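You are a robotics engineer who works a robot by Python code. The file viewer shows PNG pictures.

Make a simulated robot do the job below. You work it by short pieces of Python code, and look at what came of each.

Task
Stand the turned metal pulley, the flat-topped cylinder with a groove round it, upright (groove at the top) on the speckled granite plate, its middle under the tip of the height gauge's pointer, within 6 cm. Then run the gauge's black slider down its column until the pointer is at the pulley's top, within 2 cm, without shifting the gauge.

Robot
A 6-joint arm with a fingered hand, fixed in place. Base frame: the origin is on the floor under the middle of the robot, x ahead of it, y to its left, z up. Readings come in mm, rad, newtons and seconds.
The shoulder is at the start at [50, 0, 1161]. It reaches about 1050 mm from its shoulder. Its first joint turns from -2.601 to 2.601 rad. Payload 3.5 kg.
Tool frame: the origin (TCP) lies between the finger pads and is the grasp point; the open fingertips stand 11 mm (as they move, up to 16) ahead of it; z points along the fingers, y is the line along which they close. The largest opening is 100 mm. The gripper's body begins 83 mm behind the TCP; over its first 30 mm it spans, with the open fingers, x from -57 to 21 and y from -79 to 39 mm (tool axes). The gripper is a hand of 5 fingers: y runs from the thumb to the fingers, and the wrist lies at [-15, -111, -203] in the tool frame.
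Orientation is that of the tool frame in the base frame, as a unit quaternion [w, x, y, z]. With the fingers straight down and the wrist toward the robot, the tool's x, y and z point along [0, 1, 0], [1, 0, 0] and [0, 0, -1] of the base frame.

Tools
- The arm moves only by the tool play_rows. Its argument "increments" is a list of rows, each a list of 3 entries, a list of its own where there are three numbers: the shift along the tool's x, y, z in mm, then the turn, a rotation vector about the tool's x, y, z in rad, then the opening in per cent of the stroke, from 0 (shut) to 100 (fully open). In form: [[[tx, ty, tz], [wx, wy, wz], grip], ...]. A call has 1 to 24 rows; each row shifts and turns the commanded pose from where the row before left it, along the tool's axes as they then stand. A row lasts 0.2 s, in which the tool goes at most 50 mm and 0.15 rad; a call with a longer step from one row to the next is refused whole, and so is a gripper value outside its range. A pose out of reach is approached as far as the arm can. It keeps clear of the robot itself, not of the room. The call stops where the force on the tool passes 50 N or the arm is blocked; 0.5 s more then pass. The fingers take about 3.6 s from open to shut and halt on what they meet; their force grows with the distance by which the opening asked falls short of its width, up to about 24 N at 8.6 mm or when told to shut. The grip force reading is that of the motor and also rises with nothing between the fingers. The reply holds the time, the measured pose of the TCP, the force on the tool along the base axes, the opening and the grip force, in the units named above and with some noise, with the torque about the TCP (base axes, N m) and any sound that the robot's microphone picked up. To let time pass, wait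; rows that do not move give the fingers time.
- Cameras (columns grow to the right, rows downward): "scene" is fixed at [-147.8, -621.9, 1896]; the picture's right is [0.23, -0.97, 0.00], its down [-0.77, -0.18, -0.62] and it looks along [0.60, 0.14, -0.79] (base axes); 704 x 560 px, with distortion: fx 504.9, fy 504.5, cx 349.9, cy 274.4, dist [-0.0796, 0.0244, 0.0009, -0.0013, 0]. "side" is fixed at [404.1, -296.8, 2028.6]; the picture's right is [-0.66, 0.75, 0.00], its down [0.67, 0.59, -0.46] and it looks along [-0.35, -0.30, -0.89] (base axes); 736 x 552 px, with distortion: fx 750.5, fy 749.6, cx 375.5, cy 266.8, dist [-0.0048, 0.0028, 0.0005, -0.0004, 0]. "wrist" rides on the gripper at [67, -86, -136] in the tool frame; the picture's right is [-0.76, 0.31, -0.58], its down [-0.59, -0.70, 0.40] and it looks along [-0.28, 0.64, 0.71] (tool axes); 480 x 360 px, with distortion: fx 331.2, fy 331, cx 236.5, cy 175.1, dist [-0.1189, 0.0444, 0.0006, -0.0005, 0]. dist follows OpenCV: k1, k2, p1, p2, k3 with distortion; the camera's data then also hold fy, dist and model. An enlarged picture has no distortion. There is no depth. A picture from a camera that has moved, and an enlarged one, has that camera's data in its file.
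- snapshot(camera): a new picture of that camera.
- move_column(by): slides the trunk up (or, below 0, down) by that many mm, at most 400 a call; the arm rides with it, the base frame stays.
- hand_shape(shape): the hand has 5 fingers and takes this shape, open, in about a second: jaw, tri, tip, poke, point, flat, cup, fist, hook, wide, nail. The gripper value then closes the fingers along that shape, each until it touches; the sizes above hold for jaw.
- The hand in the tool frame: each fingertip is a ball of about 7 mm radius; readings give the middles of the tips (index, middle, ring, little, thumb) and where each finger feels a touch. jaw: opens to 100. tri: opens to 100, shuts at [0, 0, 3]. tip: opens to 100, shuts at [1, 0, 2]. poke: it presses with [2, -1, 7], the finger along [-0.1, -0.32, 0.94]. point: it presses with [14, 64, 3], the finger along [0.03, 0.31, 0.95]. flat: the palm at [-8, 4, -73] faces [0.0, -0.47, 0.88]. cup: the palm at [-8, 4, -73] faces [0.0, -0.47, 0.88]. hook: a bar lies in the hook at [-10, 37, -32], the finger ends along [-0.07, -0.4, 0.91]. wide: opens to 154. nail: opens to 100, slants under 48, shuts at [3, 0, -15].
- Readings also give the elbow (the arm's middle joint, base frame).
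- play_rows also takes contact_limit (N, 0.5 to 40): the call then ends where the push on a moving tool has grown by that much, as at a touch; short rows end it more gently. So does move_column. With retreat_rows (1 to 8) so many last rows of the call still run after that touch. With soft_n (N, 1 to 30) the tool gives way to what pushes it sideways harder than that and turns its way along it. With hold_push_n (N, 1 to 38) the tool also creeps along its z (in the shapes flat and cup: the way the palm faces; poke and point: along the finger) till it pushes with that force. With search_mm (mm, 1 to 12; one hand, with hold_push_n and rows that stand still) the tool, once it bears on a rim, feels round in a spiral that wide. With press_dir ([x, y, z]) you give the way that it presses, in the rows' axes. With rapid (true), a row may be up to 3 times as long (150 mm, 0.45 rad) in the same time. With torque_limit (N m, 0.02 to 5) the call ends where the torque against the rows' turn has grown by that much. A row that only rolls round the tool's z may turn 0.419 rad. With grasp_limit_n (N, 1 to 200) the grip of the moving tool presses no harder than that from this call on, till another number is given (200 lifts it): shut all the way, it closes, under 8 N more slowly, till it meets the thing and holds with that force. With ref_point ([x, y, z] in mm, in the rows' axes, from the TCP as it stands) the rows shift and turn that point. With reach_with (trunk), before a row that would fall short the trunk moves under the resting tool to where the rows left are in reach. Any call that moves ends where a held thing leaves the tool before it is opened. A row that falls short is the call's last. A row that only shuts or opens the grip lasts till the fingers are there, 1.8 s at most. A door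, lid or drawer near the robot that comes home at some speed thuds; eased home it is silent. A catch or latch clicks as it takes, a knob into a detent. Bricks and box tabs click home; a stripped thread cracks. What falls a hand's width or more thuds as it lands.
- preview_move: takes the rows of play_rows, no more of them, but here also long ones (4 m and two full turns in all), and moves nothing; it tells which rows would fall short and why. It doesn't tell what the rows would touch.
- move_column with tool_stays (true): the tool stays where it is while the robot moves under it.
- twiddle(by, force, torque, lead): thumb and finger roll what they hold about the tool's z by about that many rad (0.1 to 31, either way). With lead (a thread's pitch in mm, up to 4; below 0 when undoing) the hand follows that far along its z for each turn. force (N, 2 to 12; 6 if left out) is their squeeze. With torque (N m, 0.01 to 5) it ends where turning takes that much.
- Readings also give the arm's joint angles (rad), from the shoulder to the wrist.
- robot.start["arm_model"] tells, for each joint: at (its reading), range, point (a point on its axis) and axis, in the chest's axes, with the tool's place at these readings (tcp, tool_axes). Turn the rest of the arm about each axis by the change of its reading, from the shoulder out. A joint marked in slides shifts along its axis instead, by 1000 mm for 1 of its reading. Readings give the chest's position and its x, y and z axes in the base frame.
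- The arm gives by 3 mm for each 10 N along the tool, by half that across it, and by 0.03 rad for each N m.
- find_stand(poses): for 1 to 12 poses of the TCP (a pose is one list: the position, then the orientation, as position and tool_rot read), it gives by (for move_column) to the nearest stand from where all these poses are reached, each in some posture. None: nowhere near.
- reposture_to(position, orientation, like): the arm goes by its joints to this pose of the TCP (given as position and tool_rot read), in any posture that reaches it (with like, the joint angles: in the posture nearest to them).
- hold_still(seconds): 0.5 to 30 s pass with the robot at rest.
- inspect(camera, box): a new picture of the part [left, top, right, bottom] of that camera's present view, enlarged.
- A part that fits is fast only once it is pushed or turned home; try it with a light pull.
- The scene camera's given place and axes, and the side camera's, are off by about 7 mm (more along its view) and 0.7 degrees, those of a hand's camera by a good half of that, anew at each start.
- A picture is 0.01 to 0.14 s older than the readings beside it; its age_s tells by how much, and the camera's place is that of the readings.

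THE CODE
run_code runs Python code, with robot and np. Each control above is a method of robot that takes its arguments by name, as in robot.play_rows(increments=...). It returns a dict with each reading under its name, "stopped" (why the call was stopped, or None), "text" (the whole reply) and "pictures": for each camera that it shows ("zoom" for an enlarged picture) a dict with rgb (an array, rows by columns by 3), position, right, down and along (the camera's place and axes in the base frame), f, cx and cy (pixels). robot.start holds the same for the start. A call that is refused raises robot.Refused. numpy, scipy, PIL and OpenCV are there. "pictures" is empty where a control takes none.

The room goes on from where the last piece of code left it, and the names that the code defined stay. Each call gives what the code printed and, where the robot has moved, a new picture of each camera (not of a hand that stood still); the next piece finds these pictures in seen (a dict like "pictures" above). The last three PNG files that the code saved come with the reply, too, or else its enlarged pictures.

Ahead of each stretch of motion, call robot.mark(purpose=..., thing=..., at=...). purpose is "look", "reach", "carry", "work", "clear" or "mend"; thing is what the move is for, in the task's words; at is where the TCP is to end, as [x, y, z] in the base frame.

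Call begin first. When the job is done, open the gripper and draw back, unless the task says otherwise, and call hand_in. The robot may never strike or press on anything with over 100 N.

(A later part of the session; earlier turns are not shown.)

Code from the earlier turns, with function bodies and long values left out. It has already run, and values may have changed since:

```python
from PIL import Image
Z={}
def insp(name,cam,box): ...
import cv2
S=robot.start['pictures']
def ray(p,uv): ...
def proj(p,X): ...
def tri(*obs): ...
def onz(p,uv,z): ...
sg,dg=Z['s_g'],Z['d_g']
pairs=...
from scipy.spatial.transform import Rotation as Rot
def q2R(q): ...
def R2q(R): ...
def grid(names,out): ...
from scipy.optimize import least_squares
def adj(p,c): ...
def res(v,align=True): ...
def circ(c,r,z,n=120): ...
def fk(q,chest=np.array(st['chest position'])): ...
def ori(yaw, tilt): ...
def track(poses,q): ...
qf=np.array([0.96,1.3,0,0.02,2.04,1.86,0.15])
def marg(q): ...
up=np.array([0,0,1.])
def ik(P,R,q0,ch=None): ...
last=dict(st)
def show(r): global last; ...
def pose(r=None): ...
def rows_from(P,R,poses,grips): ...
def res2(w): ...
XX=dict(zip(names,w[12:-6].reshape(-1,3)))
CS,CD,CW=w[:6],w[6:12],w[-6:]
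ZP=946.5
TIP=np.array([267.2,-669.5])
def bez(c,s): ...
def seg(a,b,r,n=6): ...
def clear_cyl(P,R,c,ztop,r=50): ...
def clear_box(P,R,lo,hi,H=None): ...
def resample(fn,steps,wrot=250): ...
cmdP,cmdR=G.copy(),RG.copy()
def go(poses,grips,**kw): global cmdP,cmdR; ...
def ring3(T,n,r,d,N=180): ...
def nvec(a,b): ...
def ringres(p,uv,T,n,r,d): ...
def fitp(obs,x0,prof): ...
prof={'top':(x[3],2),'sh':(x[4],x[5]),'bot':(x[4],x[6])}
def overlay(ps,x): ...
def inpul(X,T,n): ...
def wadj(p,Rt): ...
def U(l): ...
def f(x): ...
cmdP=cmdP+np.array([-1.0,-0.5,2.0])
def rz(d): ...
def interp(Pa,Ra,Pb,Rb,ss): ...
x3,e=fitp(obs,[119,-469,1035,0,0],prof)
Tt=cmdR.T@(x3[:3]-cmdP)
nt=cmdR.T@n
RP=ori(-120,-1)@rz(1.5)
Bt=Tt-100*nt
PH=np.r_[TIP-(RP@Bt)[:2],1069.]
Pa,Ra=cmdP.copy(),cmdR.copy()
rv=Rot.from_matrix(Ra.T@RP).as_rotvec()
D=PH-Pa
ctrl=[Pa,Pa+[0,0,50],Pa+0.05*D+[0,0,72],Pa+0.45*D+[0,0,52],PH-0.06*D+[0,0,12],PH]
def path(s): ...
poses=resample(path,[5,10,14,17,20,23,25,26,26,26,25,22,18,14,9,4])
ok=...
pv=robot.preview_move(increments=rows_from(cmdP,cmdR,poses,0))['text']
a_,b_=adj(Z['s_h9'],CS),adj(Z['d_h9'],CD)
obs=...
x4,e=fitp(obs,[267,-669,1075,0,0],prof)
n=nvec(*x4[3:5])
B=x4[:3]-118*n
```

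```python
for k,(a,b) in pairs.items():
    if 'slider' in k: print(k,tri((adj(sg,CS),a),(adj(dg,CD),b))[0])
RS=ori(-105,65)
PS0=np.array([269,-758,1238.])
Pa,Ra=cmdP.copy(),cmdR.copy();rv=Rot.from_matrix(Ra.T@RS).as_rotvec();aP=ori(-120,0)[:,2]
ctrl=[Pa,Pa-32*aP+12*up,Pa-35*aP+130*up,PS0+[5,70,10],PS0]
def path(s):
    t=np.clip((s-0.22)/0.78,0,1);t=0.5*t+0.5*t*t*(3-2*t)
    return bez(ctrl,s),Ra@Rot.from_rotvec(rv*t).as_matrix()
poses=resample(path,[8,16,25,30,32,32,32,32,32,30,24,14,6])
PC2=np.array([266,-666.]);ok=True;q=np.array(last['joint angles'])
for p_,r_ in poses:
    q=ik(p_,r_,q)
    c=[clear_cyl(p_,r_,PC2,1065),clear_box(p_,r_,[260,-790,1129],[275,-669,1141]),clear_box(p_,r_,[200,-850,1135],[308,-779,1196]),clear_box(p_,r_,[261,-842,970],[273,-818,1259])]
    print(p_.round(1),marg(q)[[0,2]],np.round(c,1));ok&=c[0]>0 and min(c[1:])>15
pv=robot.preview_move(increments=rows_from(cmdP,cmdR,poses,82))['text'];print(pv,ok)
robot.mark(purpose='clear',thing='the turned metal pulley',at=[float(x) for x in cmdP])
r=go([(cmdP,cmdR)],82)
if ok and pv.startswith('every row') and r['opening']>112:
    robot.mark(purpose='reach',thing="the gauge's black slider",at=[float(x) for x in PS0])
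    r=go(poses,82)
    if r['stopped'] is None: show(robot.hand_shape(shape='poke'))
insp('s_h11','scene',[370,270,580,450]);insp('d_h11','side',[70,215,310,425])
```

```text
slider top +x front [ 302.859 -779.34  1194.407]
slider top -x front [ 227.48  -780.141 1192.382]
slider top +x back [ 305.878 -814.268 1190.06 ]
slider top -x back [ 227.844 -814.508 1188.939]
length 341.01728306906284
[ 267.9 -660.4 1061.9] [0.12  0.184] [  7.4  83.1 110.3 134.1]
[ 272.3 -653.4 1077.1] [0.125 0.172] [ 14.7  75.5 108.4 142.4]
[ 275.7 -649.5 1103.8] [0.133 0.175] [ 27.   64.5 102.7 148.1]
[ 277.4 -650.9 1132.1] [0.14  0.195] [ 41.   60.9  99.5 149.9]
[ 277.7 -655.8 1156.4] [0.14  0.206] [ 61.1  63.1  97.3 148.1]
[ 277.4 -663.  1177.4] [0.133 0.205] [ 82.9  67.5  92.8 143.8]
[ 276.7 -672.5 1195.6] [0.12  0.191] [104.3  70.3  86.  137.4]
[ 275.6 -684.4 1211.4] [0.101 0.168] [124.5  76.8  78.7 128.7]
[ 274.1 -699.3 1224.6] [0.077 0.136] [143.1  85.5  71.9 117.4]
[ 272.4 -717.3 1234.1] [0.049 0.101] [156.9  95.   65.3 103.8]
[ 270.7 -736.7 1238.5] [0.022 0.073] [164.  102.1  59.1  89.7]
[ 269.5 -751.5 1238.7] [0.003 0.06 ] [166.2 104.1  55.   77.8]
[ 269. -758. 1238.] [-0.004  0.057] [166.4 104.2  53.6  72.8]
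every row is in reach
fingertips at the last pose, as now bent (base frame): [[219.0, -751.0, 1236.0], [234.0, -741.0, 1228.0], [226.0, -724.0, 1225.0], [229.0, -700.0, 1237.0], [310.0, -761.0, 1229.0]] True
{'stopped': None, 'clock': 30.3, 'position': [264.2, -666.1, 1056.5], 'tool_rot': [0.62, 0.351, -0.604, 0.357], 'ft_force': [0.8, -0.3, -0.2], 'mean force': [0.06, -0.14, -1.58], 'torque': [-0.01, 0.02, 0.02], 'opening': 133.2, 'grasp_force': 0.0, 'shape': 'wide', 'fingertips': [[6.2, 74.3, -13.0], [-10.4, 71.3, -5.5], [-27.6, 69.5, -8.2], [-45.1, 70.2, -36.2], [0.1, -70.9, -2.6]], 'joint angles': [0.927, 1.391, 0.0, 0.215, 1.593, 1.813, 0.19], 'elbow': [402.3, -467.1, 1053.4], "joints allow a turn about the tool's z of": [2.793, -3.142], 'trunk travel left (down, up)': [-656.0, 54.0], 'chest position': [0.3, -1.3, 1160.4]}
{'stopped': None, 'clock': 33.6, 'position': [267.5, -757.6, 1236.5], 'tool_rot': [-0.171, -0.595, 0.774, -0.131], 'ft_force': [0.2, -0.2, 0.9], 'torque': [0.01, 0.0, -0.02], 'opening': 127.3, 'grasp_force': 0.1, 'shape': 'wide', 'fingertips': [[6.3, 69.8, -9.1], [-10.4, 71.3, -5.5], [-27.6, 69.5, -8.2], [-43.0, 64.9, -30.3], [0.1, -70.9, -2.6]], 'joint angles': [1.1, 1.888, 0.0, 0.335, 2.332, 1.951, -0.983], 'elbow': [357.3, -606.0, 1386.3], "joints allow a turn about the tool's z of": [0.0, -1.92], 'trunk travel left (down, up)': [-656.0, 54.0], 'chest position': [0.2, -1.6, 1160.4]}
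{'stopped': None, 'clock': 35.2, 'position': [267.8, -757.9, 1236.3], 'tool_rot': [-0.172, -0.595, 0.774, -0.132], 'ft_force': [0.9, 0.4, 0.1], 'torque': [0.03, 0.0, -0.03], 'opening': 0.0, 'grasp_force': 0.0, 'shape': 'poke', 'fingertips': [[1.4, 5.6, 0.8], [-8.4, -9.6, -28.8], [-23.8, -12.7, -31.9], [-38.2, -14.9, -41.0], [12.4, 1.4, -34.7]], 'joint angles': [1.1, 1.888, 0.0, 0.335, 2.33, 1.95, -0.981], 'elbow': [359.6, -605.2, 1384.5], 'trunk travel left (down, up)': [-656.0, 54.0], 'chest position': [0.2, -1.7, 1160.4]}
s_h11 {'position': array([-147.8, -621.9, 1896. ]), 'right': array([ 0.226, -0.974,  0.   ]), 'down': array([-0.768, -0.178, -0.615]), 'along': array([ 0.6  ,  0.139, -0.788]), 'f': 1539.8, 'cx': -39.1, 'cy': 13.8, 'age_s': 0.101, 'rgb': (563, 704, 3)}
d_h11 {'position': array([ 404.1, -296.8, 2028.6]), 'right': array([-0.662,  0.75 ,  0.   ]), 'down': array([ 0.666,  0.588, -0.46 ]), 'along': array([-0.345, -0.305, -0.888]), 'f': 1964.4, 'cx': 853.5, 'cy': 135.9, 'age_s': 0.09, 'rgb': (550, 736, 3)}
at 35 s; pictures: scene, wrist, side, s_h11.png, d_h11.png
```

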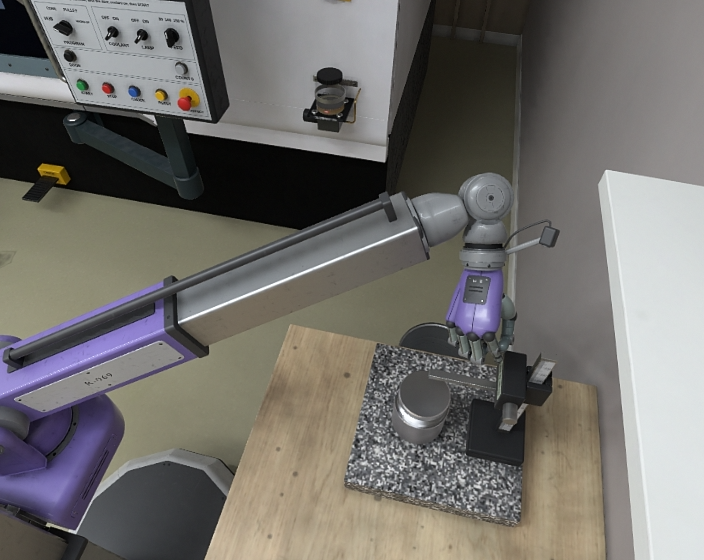

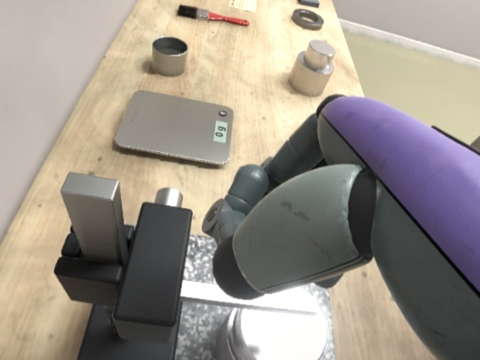

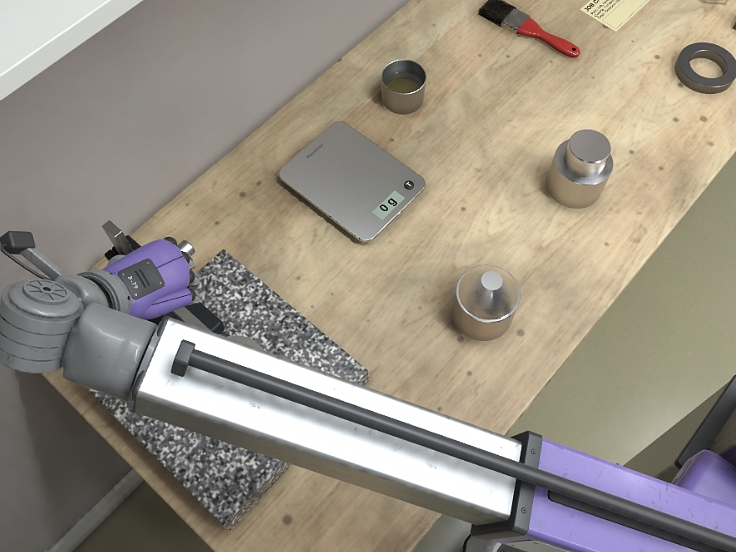

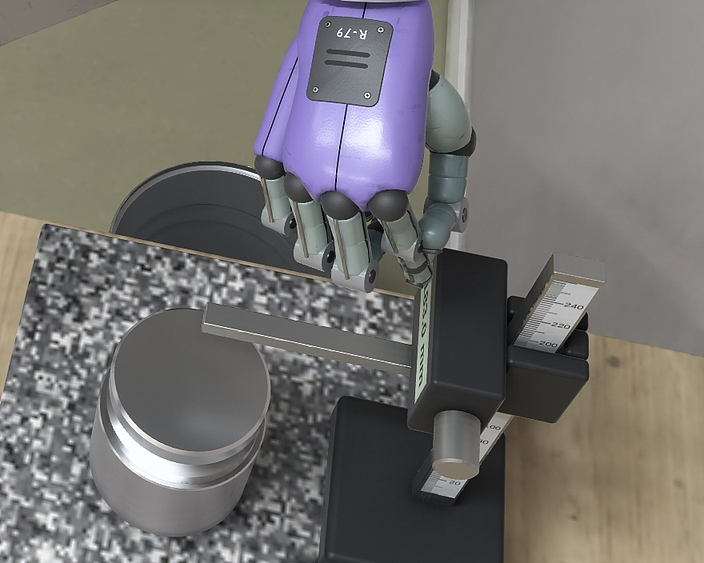

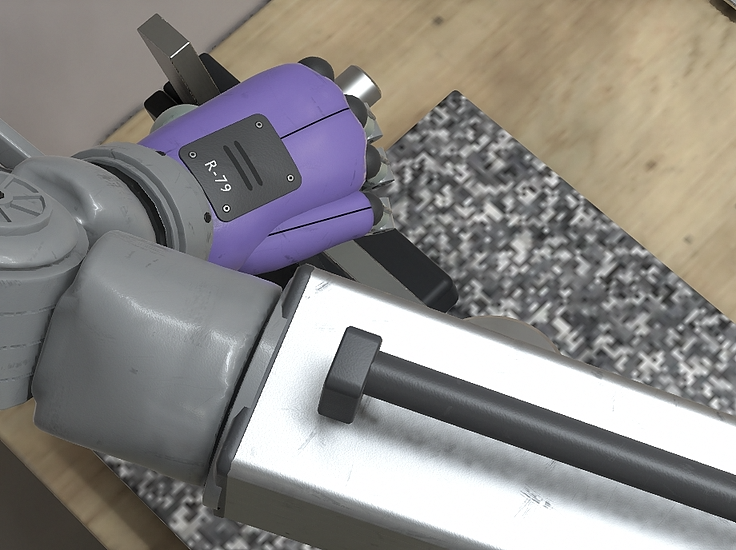

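```python
a_=adj(Z['s_h11'],CS)
def f(x): return [ringres(a_,uv,np.r_[x,ZP+118.2],up,*prof['top']) for uv in[(190,308),(110,382),(271,390),(190,458)]]
s=least_squares(f,[266,-666]);print('pulley',s.x,s.fun,'tip',TIP)
P,R=pose();wp=wadj(seen['wrist'],R)
for k,(ua,ub) in {'th IP':((452,215),(222,222)),'th ball':((452,143),(243,270)),'ix MCP':((388,205),(322,118))}.items():
    X,e=tri((a_,ua),(wp,ub));print(k,R.T@(X-P),np.linalg.norm(e[0]))
HP_=np.array(seg((8,28,-77),(4,20,-36),9)+seg((4,20,-36),(1.4,5.6,0.8),7.3)+seg((10,-29,-92),(17,-38,-52),14)+seg((17,-38,-52),(20,-16,-30),10)+seg((20,-16,-30),(12.4,1.4,-34.7),9)
  +seg((-11,31,-75),(-10,16,-32),9)+seg((-10,16,-32),(-9,-3,-24),9)+seg((-28,28,-77),(-25,13,-35),9)+seg((-25,13,-35),(-24,-6,-27),9)+seg((-42,10,-42),(-39,-9,-35),9)+seg((8,-30,-115),(8,28,-77),14)+[[67,-86,-136,28]])
ft=np.array([1.4,5.6,0.8])
for yaw,tilt in((-105,65),(-95,58),(-92,55),(-90,52),(-95,50)):
    R_=ori(yaw,tilt);out=[]
    for z in(1215,1200,1170,1137):
        p_=np.array([267.2,-796,z])-R_@ft
        out.append((marg(ik(p_,R_,np.array(last['joint angles'])))[[0,2]].round(3).tolist(),round(float(clear_box(p_,R_,[261,-842,970],[273,-818,1259],HP_)),1)))
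    print(yaw,tilt,out,'others over slider',round(clear_box(p_,R_,[226,-816,1075],[308,-778,1130],HP_[12:]),1))
insp('w_s1','wrist',[40,150,300,345])
```

```text
pulley [ 264.305 -671.029] [0.659 0.384 0.384 0.604] tip [ 267.2 -669.5]
th IP [ 17.299 -14.033 -20.806] 1.2886812992752297
th ball [ 13.153 -39.991 -43.194] 1.784598607897716
ix MCP [ 11.703  24.573 -69.844] 1.6410426658255384
-105 65 [([-0.031, 0.096], 9.0), ([-0.027, 0.108], 9.0), ([-0.02, 0.132], 9.0), ([-0.014, 0.16], 9.0)] others over slider 15.9
-95 58 [([0.015, 0.293], 14.7), ([0.019, 0.305], 14.7), ([0.026, 0.33], 14.7), ([0.033, 0.358], 14.7)] others over slider 13.7
-92 55 [([0.032, 0.366], 14.7), ([0.036, 0.379], 14.7), ([0.043, 0.404], 14.7), ([0.05, 0.432], 14.7)] others over slider 12.8
-90 52 [([0.047, 0.428], 14.7), ([0.051, 0.441], 14.7), ([0.057, 0.466], 14.7), ([0.064, 0.494], 14.7)] others over slider 11.9
-95 50 [([0.038, 0.384], 14.7), ([0.042, 0.396], 14.7), ([0.048, 0.419], 14.7), ([0.054, 0.446], 14.7)] others over slider 11.0
w_s1 {'position': array([ 352.9, -784.6, 1387.4]), 'right': array([-0.055,  0.977,  0.204]), 'down': array([ 0.773,  0.171, -0.61 ]), 'along': array([-0.631,  0.124, -0.765]), 'f': 573.8, 'cx': 364.0, 'cy': 45.3, 'age_s': 0.093, 'rgb': (358, 480, 3)}
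at 35 s; pictures: w_s1.png
```

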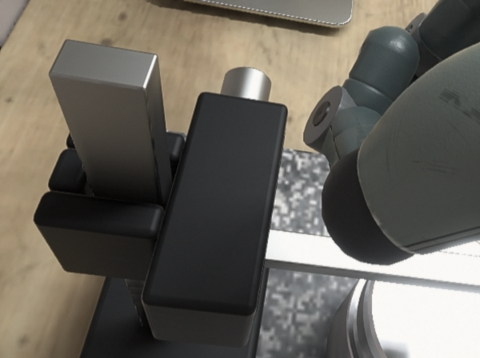

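```python
RS=ori(-92,53)
cmdP=cmdP+np.array([-1.2,0.2,-1.4])
def tcp_at(z):return np.array([267.2,-796.5,z])-RS@ft
Pa,Ra=cmdP.copy(),cmdR.copy();rv=Rot.from_matrix(Ra.T@RS).as_rotvec();Pb=tcp_at(1208)
poses=[(bez([Pa,Pb+[0,2,24],Pb],s),Ra@Rot.from_rotvec(rv*t).as_matrix()) for s,t in((0.08,0.2),(0.3,0.58),(0.58,0.88),(0.82,1),(1,1))]
down=[(tcp_at(z),RS) for z in np.arange(1203,1147,-5.)]
print([marg(ik(p_,r_,np.array(last['joint angles'])))[0].round(3) for p_,r_ in poses])
pv=robot.preview_move(increments=rows_from(cmdP,cmdR,poses+down,0))['text'];print(pv)
if pv.startswith('every row'):
    robot.mark(purpose='reach',thing="the gauge's black slider",at=[float(x) for x in Pb])
    r=go(poses,0)
    P,R=pose();tipnow=P+R@r['fingertips'][0];print('fingertip',tipnow)
    if r['stopped'] is None and np.linalg.norm(tipnow-[267.2,-796.5,1208])<6:
        robot.mark(purpose='work',thing="the gauge's black slider",at=[float(x) for x in tcp_at(1136)])
        r=go(down,0,contact_limit=20)
insp('s_h12','scene',[370,300,570,480]);insp('w_s2','wrist',[0,90,360,360])
```

```text
[np.float64(0.006), np.float64(0.021), np.float64(0.034), np.float64(0.039), np.float64(0.04)]
every row is in reach
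fingertips at the last pose, as now bent (base frame): [[267.0, -799.0, 1147.0], [283.0, -772.0, 1165.0], [287.0, -759.0, 1158.0], [288.0, -743.0, 1158.0], [271.0, -784.0, 1182.0]]
{'stopped': None, 'clock': 36.7, 'position': [270.7, -796.5, 1206.6], 'tool_rot': [-0.226, -0.658, 0.685, -0.218], 'ft_force': [-0.1, 0.2, -0.1], 'torque': [0.0, -0.04, 0.01], 'opening': 0.0, 'grasp_force': 0.1, 'shape': 'poke', 'fingertips': [[2.8, 1.6, -0.3], [-9.5, -11.0, -32.3], [-23.2, -16.9, -41.2], [-35.1, -14.8, -48.9], [6.0, -2.8, -39.2]], 'joint angles': [1.101, 1.834, 0.0, 0.293, 2.281, 1.62, -0.981], 'elbow': [343.2, -582.1, 1337.4], "joints allow a turn about the tool's z of": [0.349, -1.745], 'trunk travel left (down, up)': [-656.0, 54.0], 'chest position': [0.1, -1.6, 1160.4]}
fingertip [ 269.017 -798.504 1208.508]
{'stopped': None, 'clock': 39.6, 'position': [272.5, -796.7, 1147.8], 'tool_rot': [-0.227, -0.657, 0.685, -0.219], 'ft_force': [-0.3, -0.9, 3.2], 'torque': [-0.03, -0.02, -0.02], 'opening': 0.0, 'grasp_force': 0.1, 'shape': 'poke', 'fingertips': [[2.8, 1.6, -0.3], [-9.5, -11.0, -32.3], [-23.2, -16.9, -41.2], [-35.1, -14.8, -48.9], [6.0, -2.8, -39.2]], 'touch': [[-2.9, 4.8, 7.4], None, None, None, None], 'joint angles': [1.101, 1.758, 0.0, 0.281, 2.281, 1.571, -0.922], 'elbow': [344.6, -581.0, 1286.7], "joints allow a turn about the tool's z of": [0.698, -1.745], 'trunk travel left (down, up)': [-656.0, 54.0], 'chest position': [0.0, -1.4, 1160.4]}
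s_h12 {'position': array([-147.8, -621.9, 1896. ]), 'right': array([ 0.226, -0.974,  0.   ]), 'down': array([-0.768, -0.178, -0.615]), 'along': array([ 0.6  ,  0.139, -0.788]), 'f': 1531.2, 'cx': -21.9, 'cy': -77.7, 'age_s': 0.075, 'rgb': (563, 704, 3)}
w_s2 {'position': array([ 360.9, -772.3, 1295.7]), 'right': array([-0.266,  0.964,  0.009]), 'down': array([ 0.714,  0.204, -0.67 ]), 'along': array([-0.648, -0.172, -0.742]), 'f': 409.8, 'cx': 317.0, 'cy': 112.0, 'age_s': 0.1, 'rgb': (358, 480, 3)}
at 40 s; pictures: scene, wrist, side, s_h12.png, w_s2.png
```

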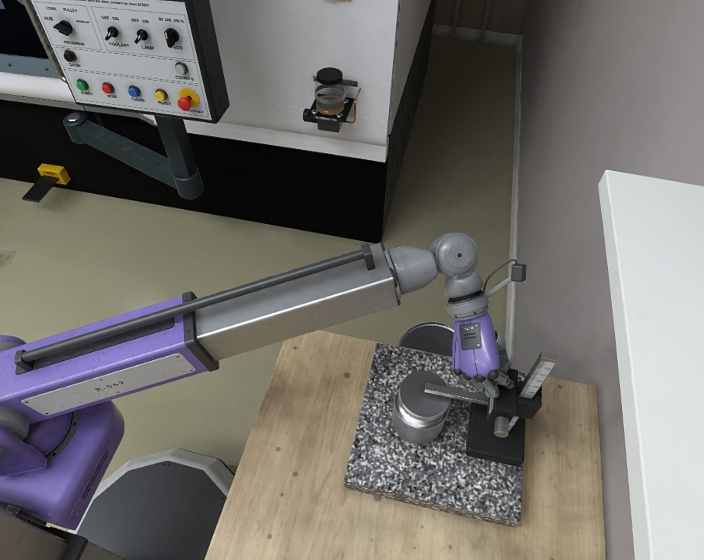

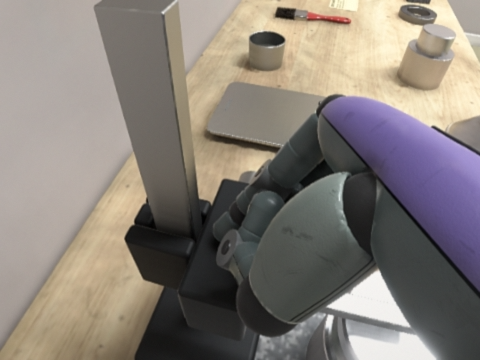

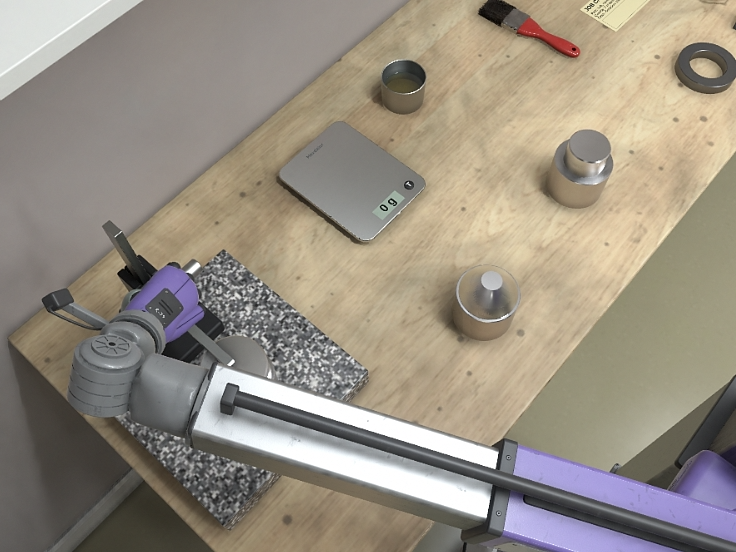

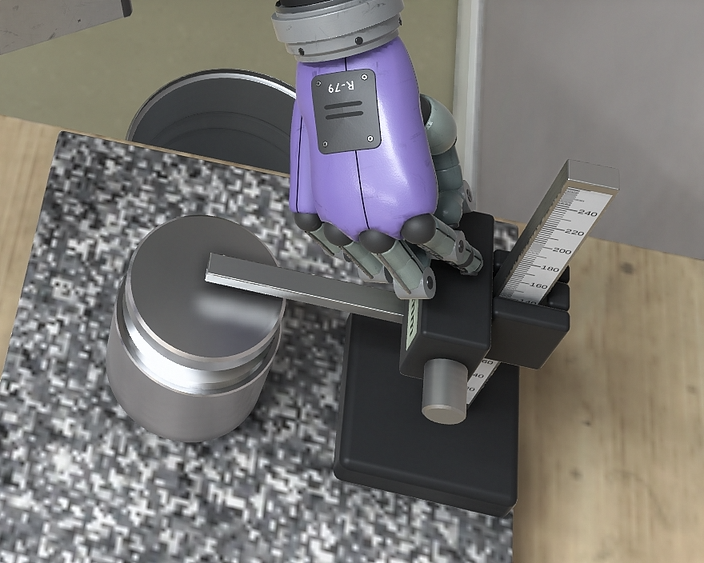

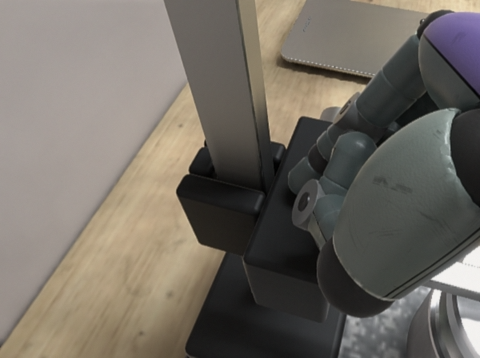

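```python
a_=adj(Z['s_h12'],CS)
s=least_squares(lambda d:np.r_[proj(a_,XX['tipA']-d[0]*up)-(210,253),proj(a_,XX['tipB']-d[0]*up)-(207,273)],[50.]);drop=s.x[0]
gap=183.1-drop-118.2;print('drop',drop,s.fun,'gap',gap,'column',proj(a_,XX['c1']))
if 3<gap<22:
    z0=1148.;z1=z0-gap-0.7
    r=go([(tcp_at(z0+(z1-z0)*t),RS) for t in(0.22,0.45,0.64,0.79,0.9,0.96,1)],0,contact_limit=5)
insp('s_h13','scene',[385,355,485,450]);insp('d_h13','side',[170,310,290,400])
```

```text
drop 52.9752477596525 [ 1.238 -0.015  0.762  0.584] gap 11.924752240347502 column [568.7   160.148]
{'stopped': None, 'clock': 41.4, 'position': [270.7, -795.9, 1134.5], 'tool_rot': [-0.227, -0.656, 0.686, -0.219], 'ft_force': [-0.1, -1.3, 2.6], 'torque': [-0.01, 0.02, 0.02], 'opening': 0.0, 'grasp_force': 0.0, 'shape': 'poke', 'fingertips': [[3.0, 0.9, 0.3], [-9.5, -11.0, -32.3], [-23.2, -16.9, -41.2], [-35.1, -14.8, -48.9], [6.0, -2.8, -39.2]], 'touch': [[-3.3, 2.2, 7.1], None, None, None, None], 'joint angles': [1.101, 1.742, 0.0, 0.279, 2.281, 1.56, -0.911], 'elbow': [341.1, -578.8, 1272.4], "joints allow a turn about the tool's z of": [0.698, -1.745], 'trunk travel left (down, up)': [-656.0, 54.0], 'chest position': [0.1, -1.4, 1160.4]}
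s_h13 {'position': array([-147.8, -621.9, 1896. ]), 'right': array([ 0.226, -0.974,  0.   ]), 'down': array([-0.768, -0.178, -0.615]), 'along': array([ 0.6  ,  0.139, -0.788]), 'f': 2916.7, 'cx': -146.3, 'cy': -467.1, 'age_s': 0.072, 'rgb': (563, 704, 3)}
d_h13 {'position': array([ 404.1, -296.8, 2028.6]), 'right': array([-0.662,  0.75 ,  0.   ]), 'down': array([ 0.666,  0.588, -0.46 ]), 'along': array([-0.345, -0.305, -0.888]), 'f': 4583.0, 'cx': 1256.4, 'cy': -263.9, 'age_s': 0.094, 'rgb': (550, 736, 3)}
at 41 s; pictures: scene, wrist, side, s_h13.png, d_h13.png
```

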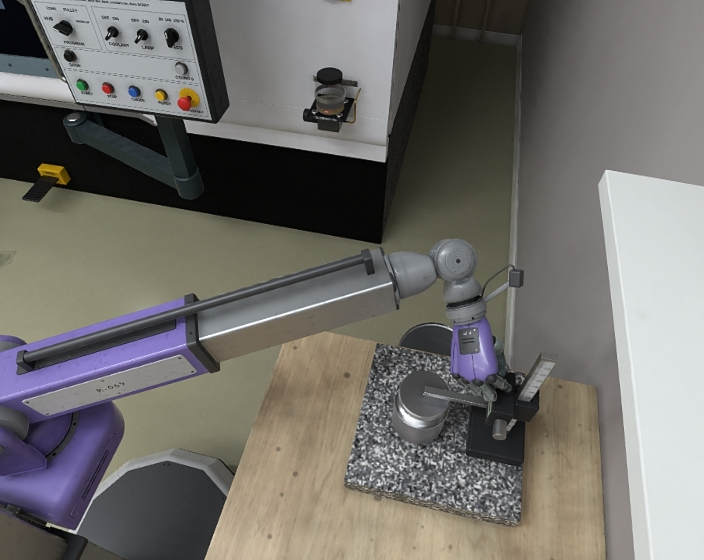

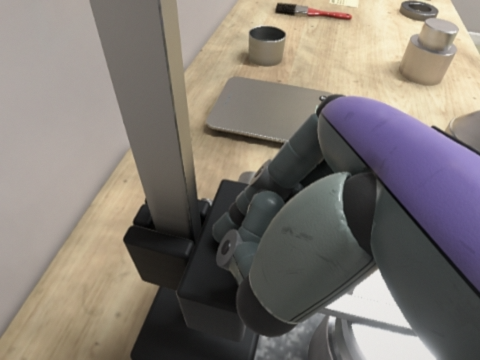

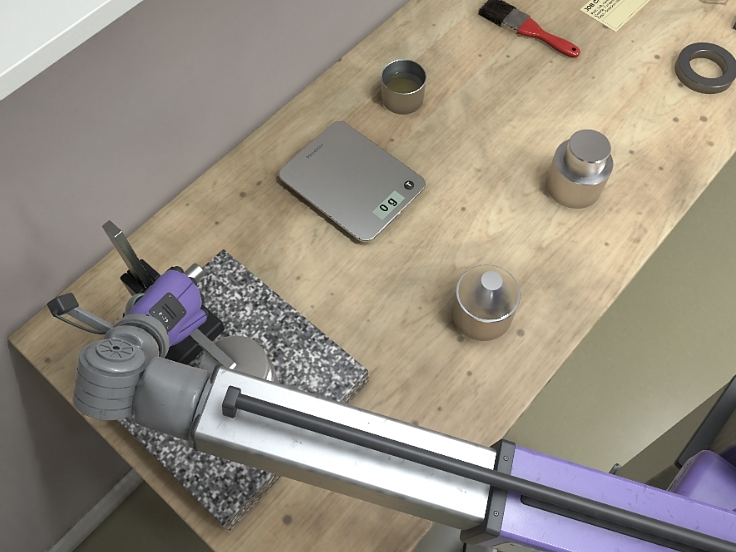

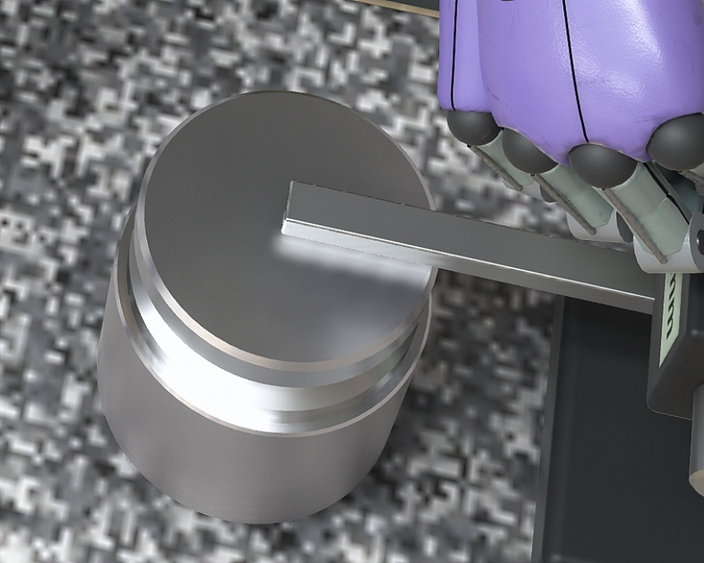

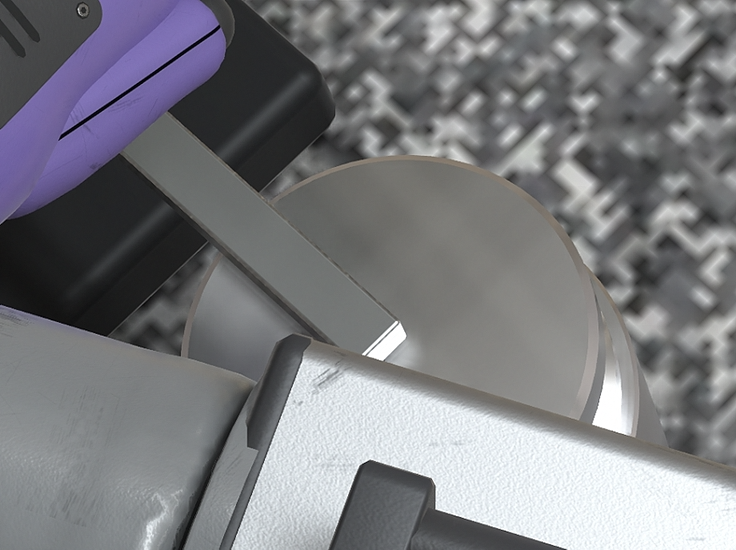

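```python
Pa=cmdP.copy();PE=np.array([370,-600,1250.])
poses=resample(lambda s:(bez([Pa,Pa+[3,35,75],PE],s),RS),[7,16,28,38,42,42,38,28,16,7])
pv=robot.preview_move(increments=rows_from(cmdP,cmdR,poses,0))['text'];print(pv)
if pv.startswith('every row'):
    robot.mark(purpose='clear',thing="the gauge's black slider",at=[float(x) for x in PE])
    r=go(poses,0)
    if r['stopped'] is None: show(robot.hand_shape(shape='jaw'))
insp('d_f','side',[80,205,290,420]);insp('s_f','scene',[380,330,580,490])
print('column top predicted',proj(adj(Z['d_f'],CD),XX['c1']),proj(adj(Z['s_f'],CS),XX['c1']))
now={c:robot.snapshot(camera=c)['pictures'][c]['rgb'] for c in('scene','side')}
Image.fromarray(np.hstack([np.clip(cv2.absdiff(now[c],S[c]['rgb'])[:552].astype(int)*3,0,255).astype(np.uint8) for c in now])).save('diff.png')
```

```text
length 254.6667392449222
every row is in reach
fingertips at the last pose, as now bent (base frame): [[369.0, -605.0, 1252.0], [382.0, -576.0, 1271.0], [389.0, -559.0, 1269.0], [387.0, -546.0, 1269.0], [374.0, -584.0, 1285.0]]
{'stopped': None, 'clock': 43.8, 'position': [371.7, -600.9, 1249.3], 'tool_rot': [-0.228, -0.656, 0.685, -0.218], 'ft_force': [-0.1, 0.3, -0.4], 'torque': [0.0, 0.03, -0.02], 'opening': 0.0, 'grasp_force': 0.1, 'shape': 'poke', 'fingertips': [[3.0, 0.9, 0.3], [-9.5, -11.0, -32.3], [-23.2, -16.9, -41.2], [-35.1, -14.8, -48.9], [6.0, -2.8, -39.2]], 'joint angles': [0.824, 1.932, 0.0, 0.209, 2.211, 1.888, -0.89], 'elbow': [425.1, -402.7, 1371.7], "joints allow a turn about the tool's z of": [0.349, -1.92], 'trunk travel left (down, up)': [-656.0, 54.0], 'chest position': [0.4, -1.1, 1160.4]}
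{'stopped': None, 'clock': 44.7, 'position': [371.6, -601.1, 1249.2], 'tool_rot': [-0.227, -0.657, 0.685, -0.219], 'ft_force': [-0.6, -0.2, 0.0], 'torque': [-0.01, -0.01, -0.04], 'opening': 96.7, 'grasp_force': 0.0, 'shape': 'jaw', 'fingertips': [[6.8, 53.2, 1.3], [-11.1, 52.1, 5.1], [-28.9, 49.9, 2.4], [-43.2, 44.0, -16.1], [0.1, -56.3, 2.4]], 'joint angles': [0.824, 1.932, 0.0, 0.209, 2.211, 1.887, -0.89], 'elbow': [425.1, -402.7, 1371.7], 'trunk travel left (down, up)': [-656.0, 54.0], 'chest position': [0.4, -1.1, 1160.4]}
d_f {'position': array([ 404.1, -296.8, 2028.6]), 'right': array([-0.662,  0.75 ,  0.   ]), 'down': array([ 0.666,  0.588, -0.46 ]), 'along': array([-0.345, -0.305, -0.888]), 'f': 1918.8, 'cx': 855.0, 'cy': 158.3, 'age_s': 0.087, 'rgb': (550, 736, 3)}
s_f {'position': array([-147.8, -621.9, 1896. ]), 'right': array([ 0.226, -0.974,  0.   ]), 'down': array([-0.768, -0.178, -0.615]), 'along': array([ 0.6  ,  0.139, -0.788]), 'f': 1709.9, 'cx': -101.1, 'cy': -188.9, 'age_s': 0.098, 'rgb': (563, 704, 3)}
column top predicted [187.68   81.741] [558.426  76.706]
at 45 s; pictures: scene, wrist, side, d_f.png, s_f.png, diff.png
```

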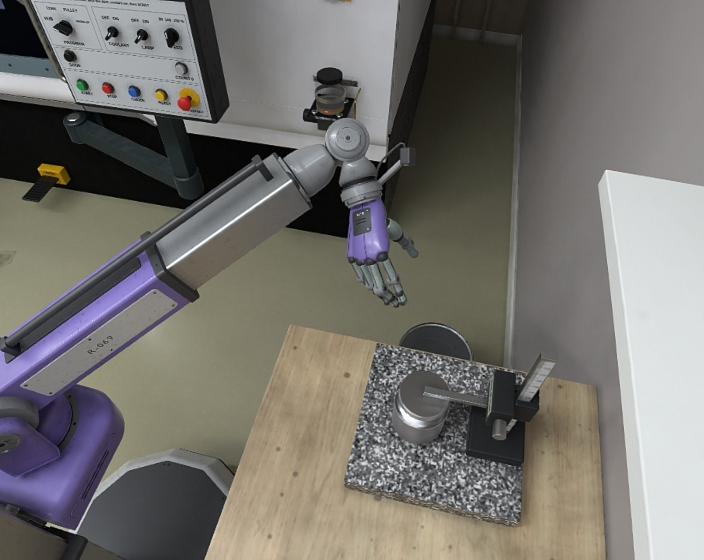

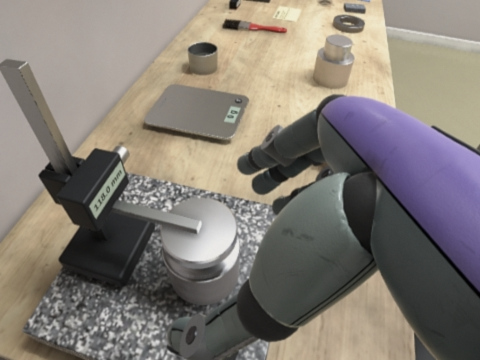

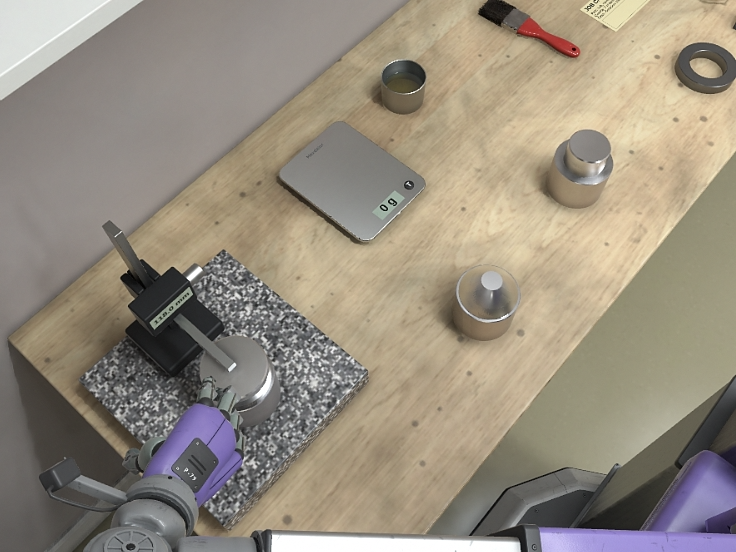

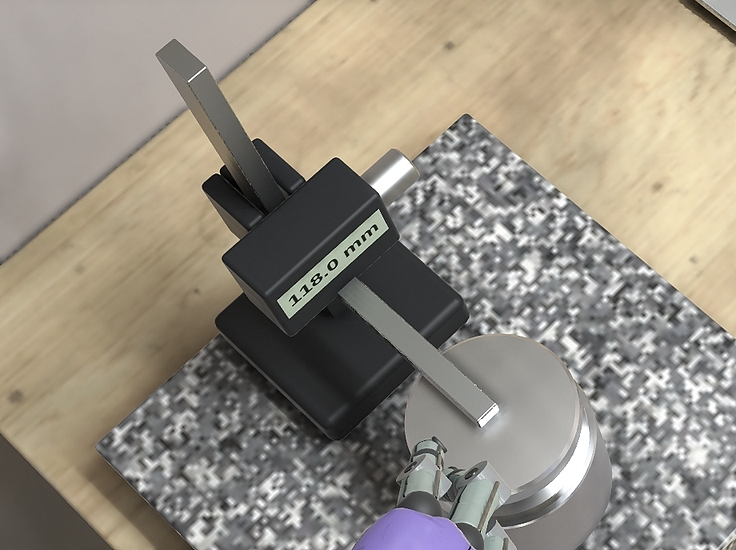

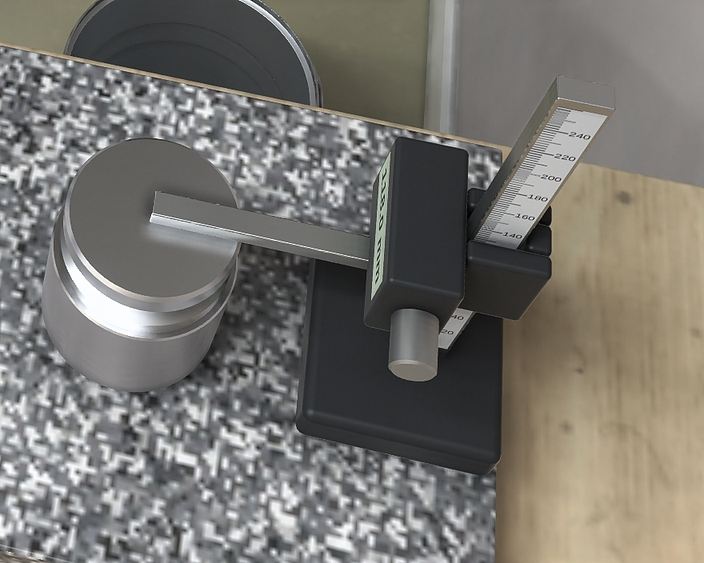

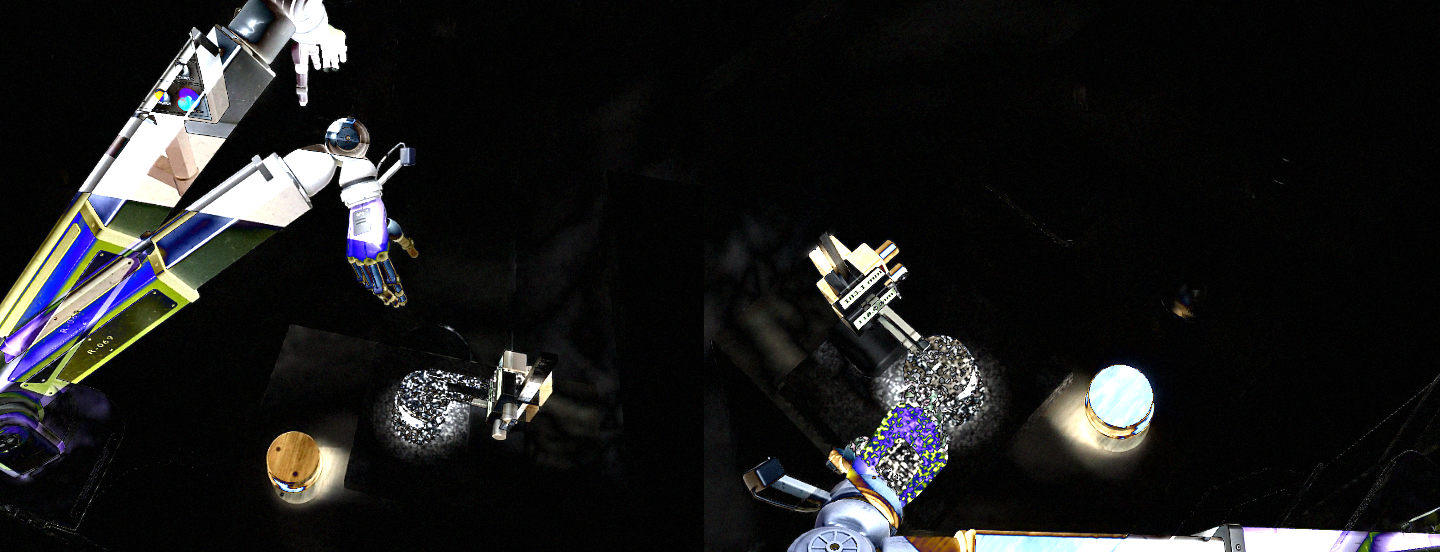

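Request:
hand_in()

```text
Handed in.
```

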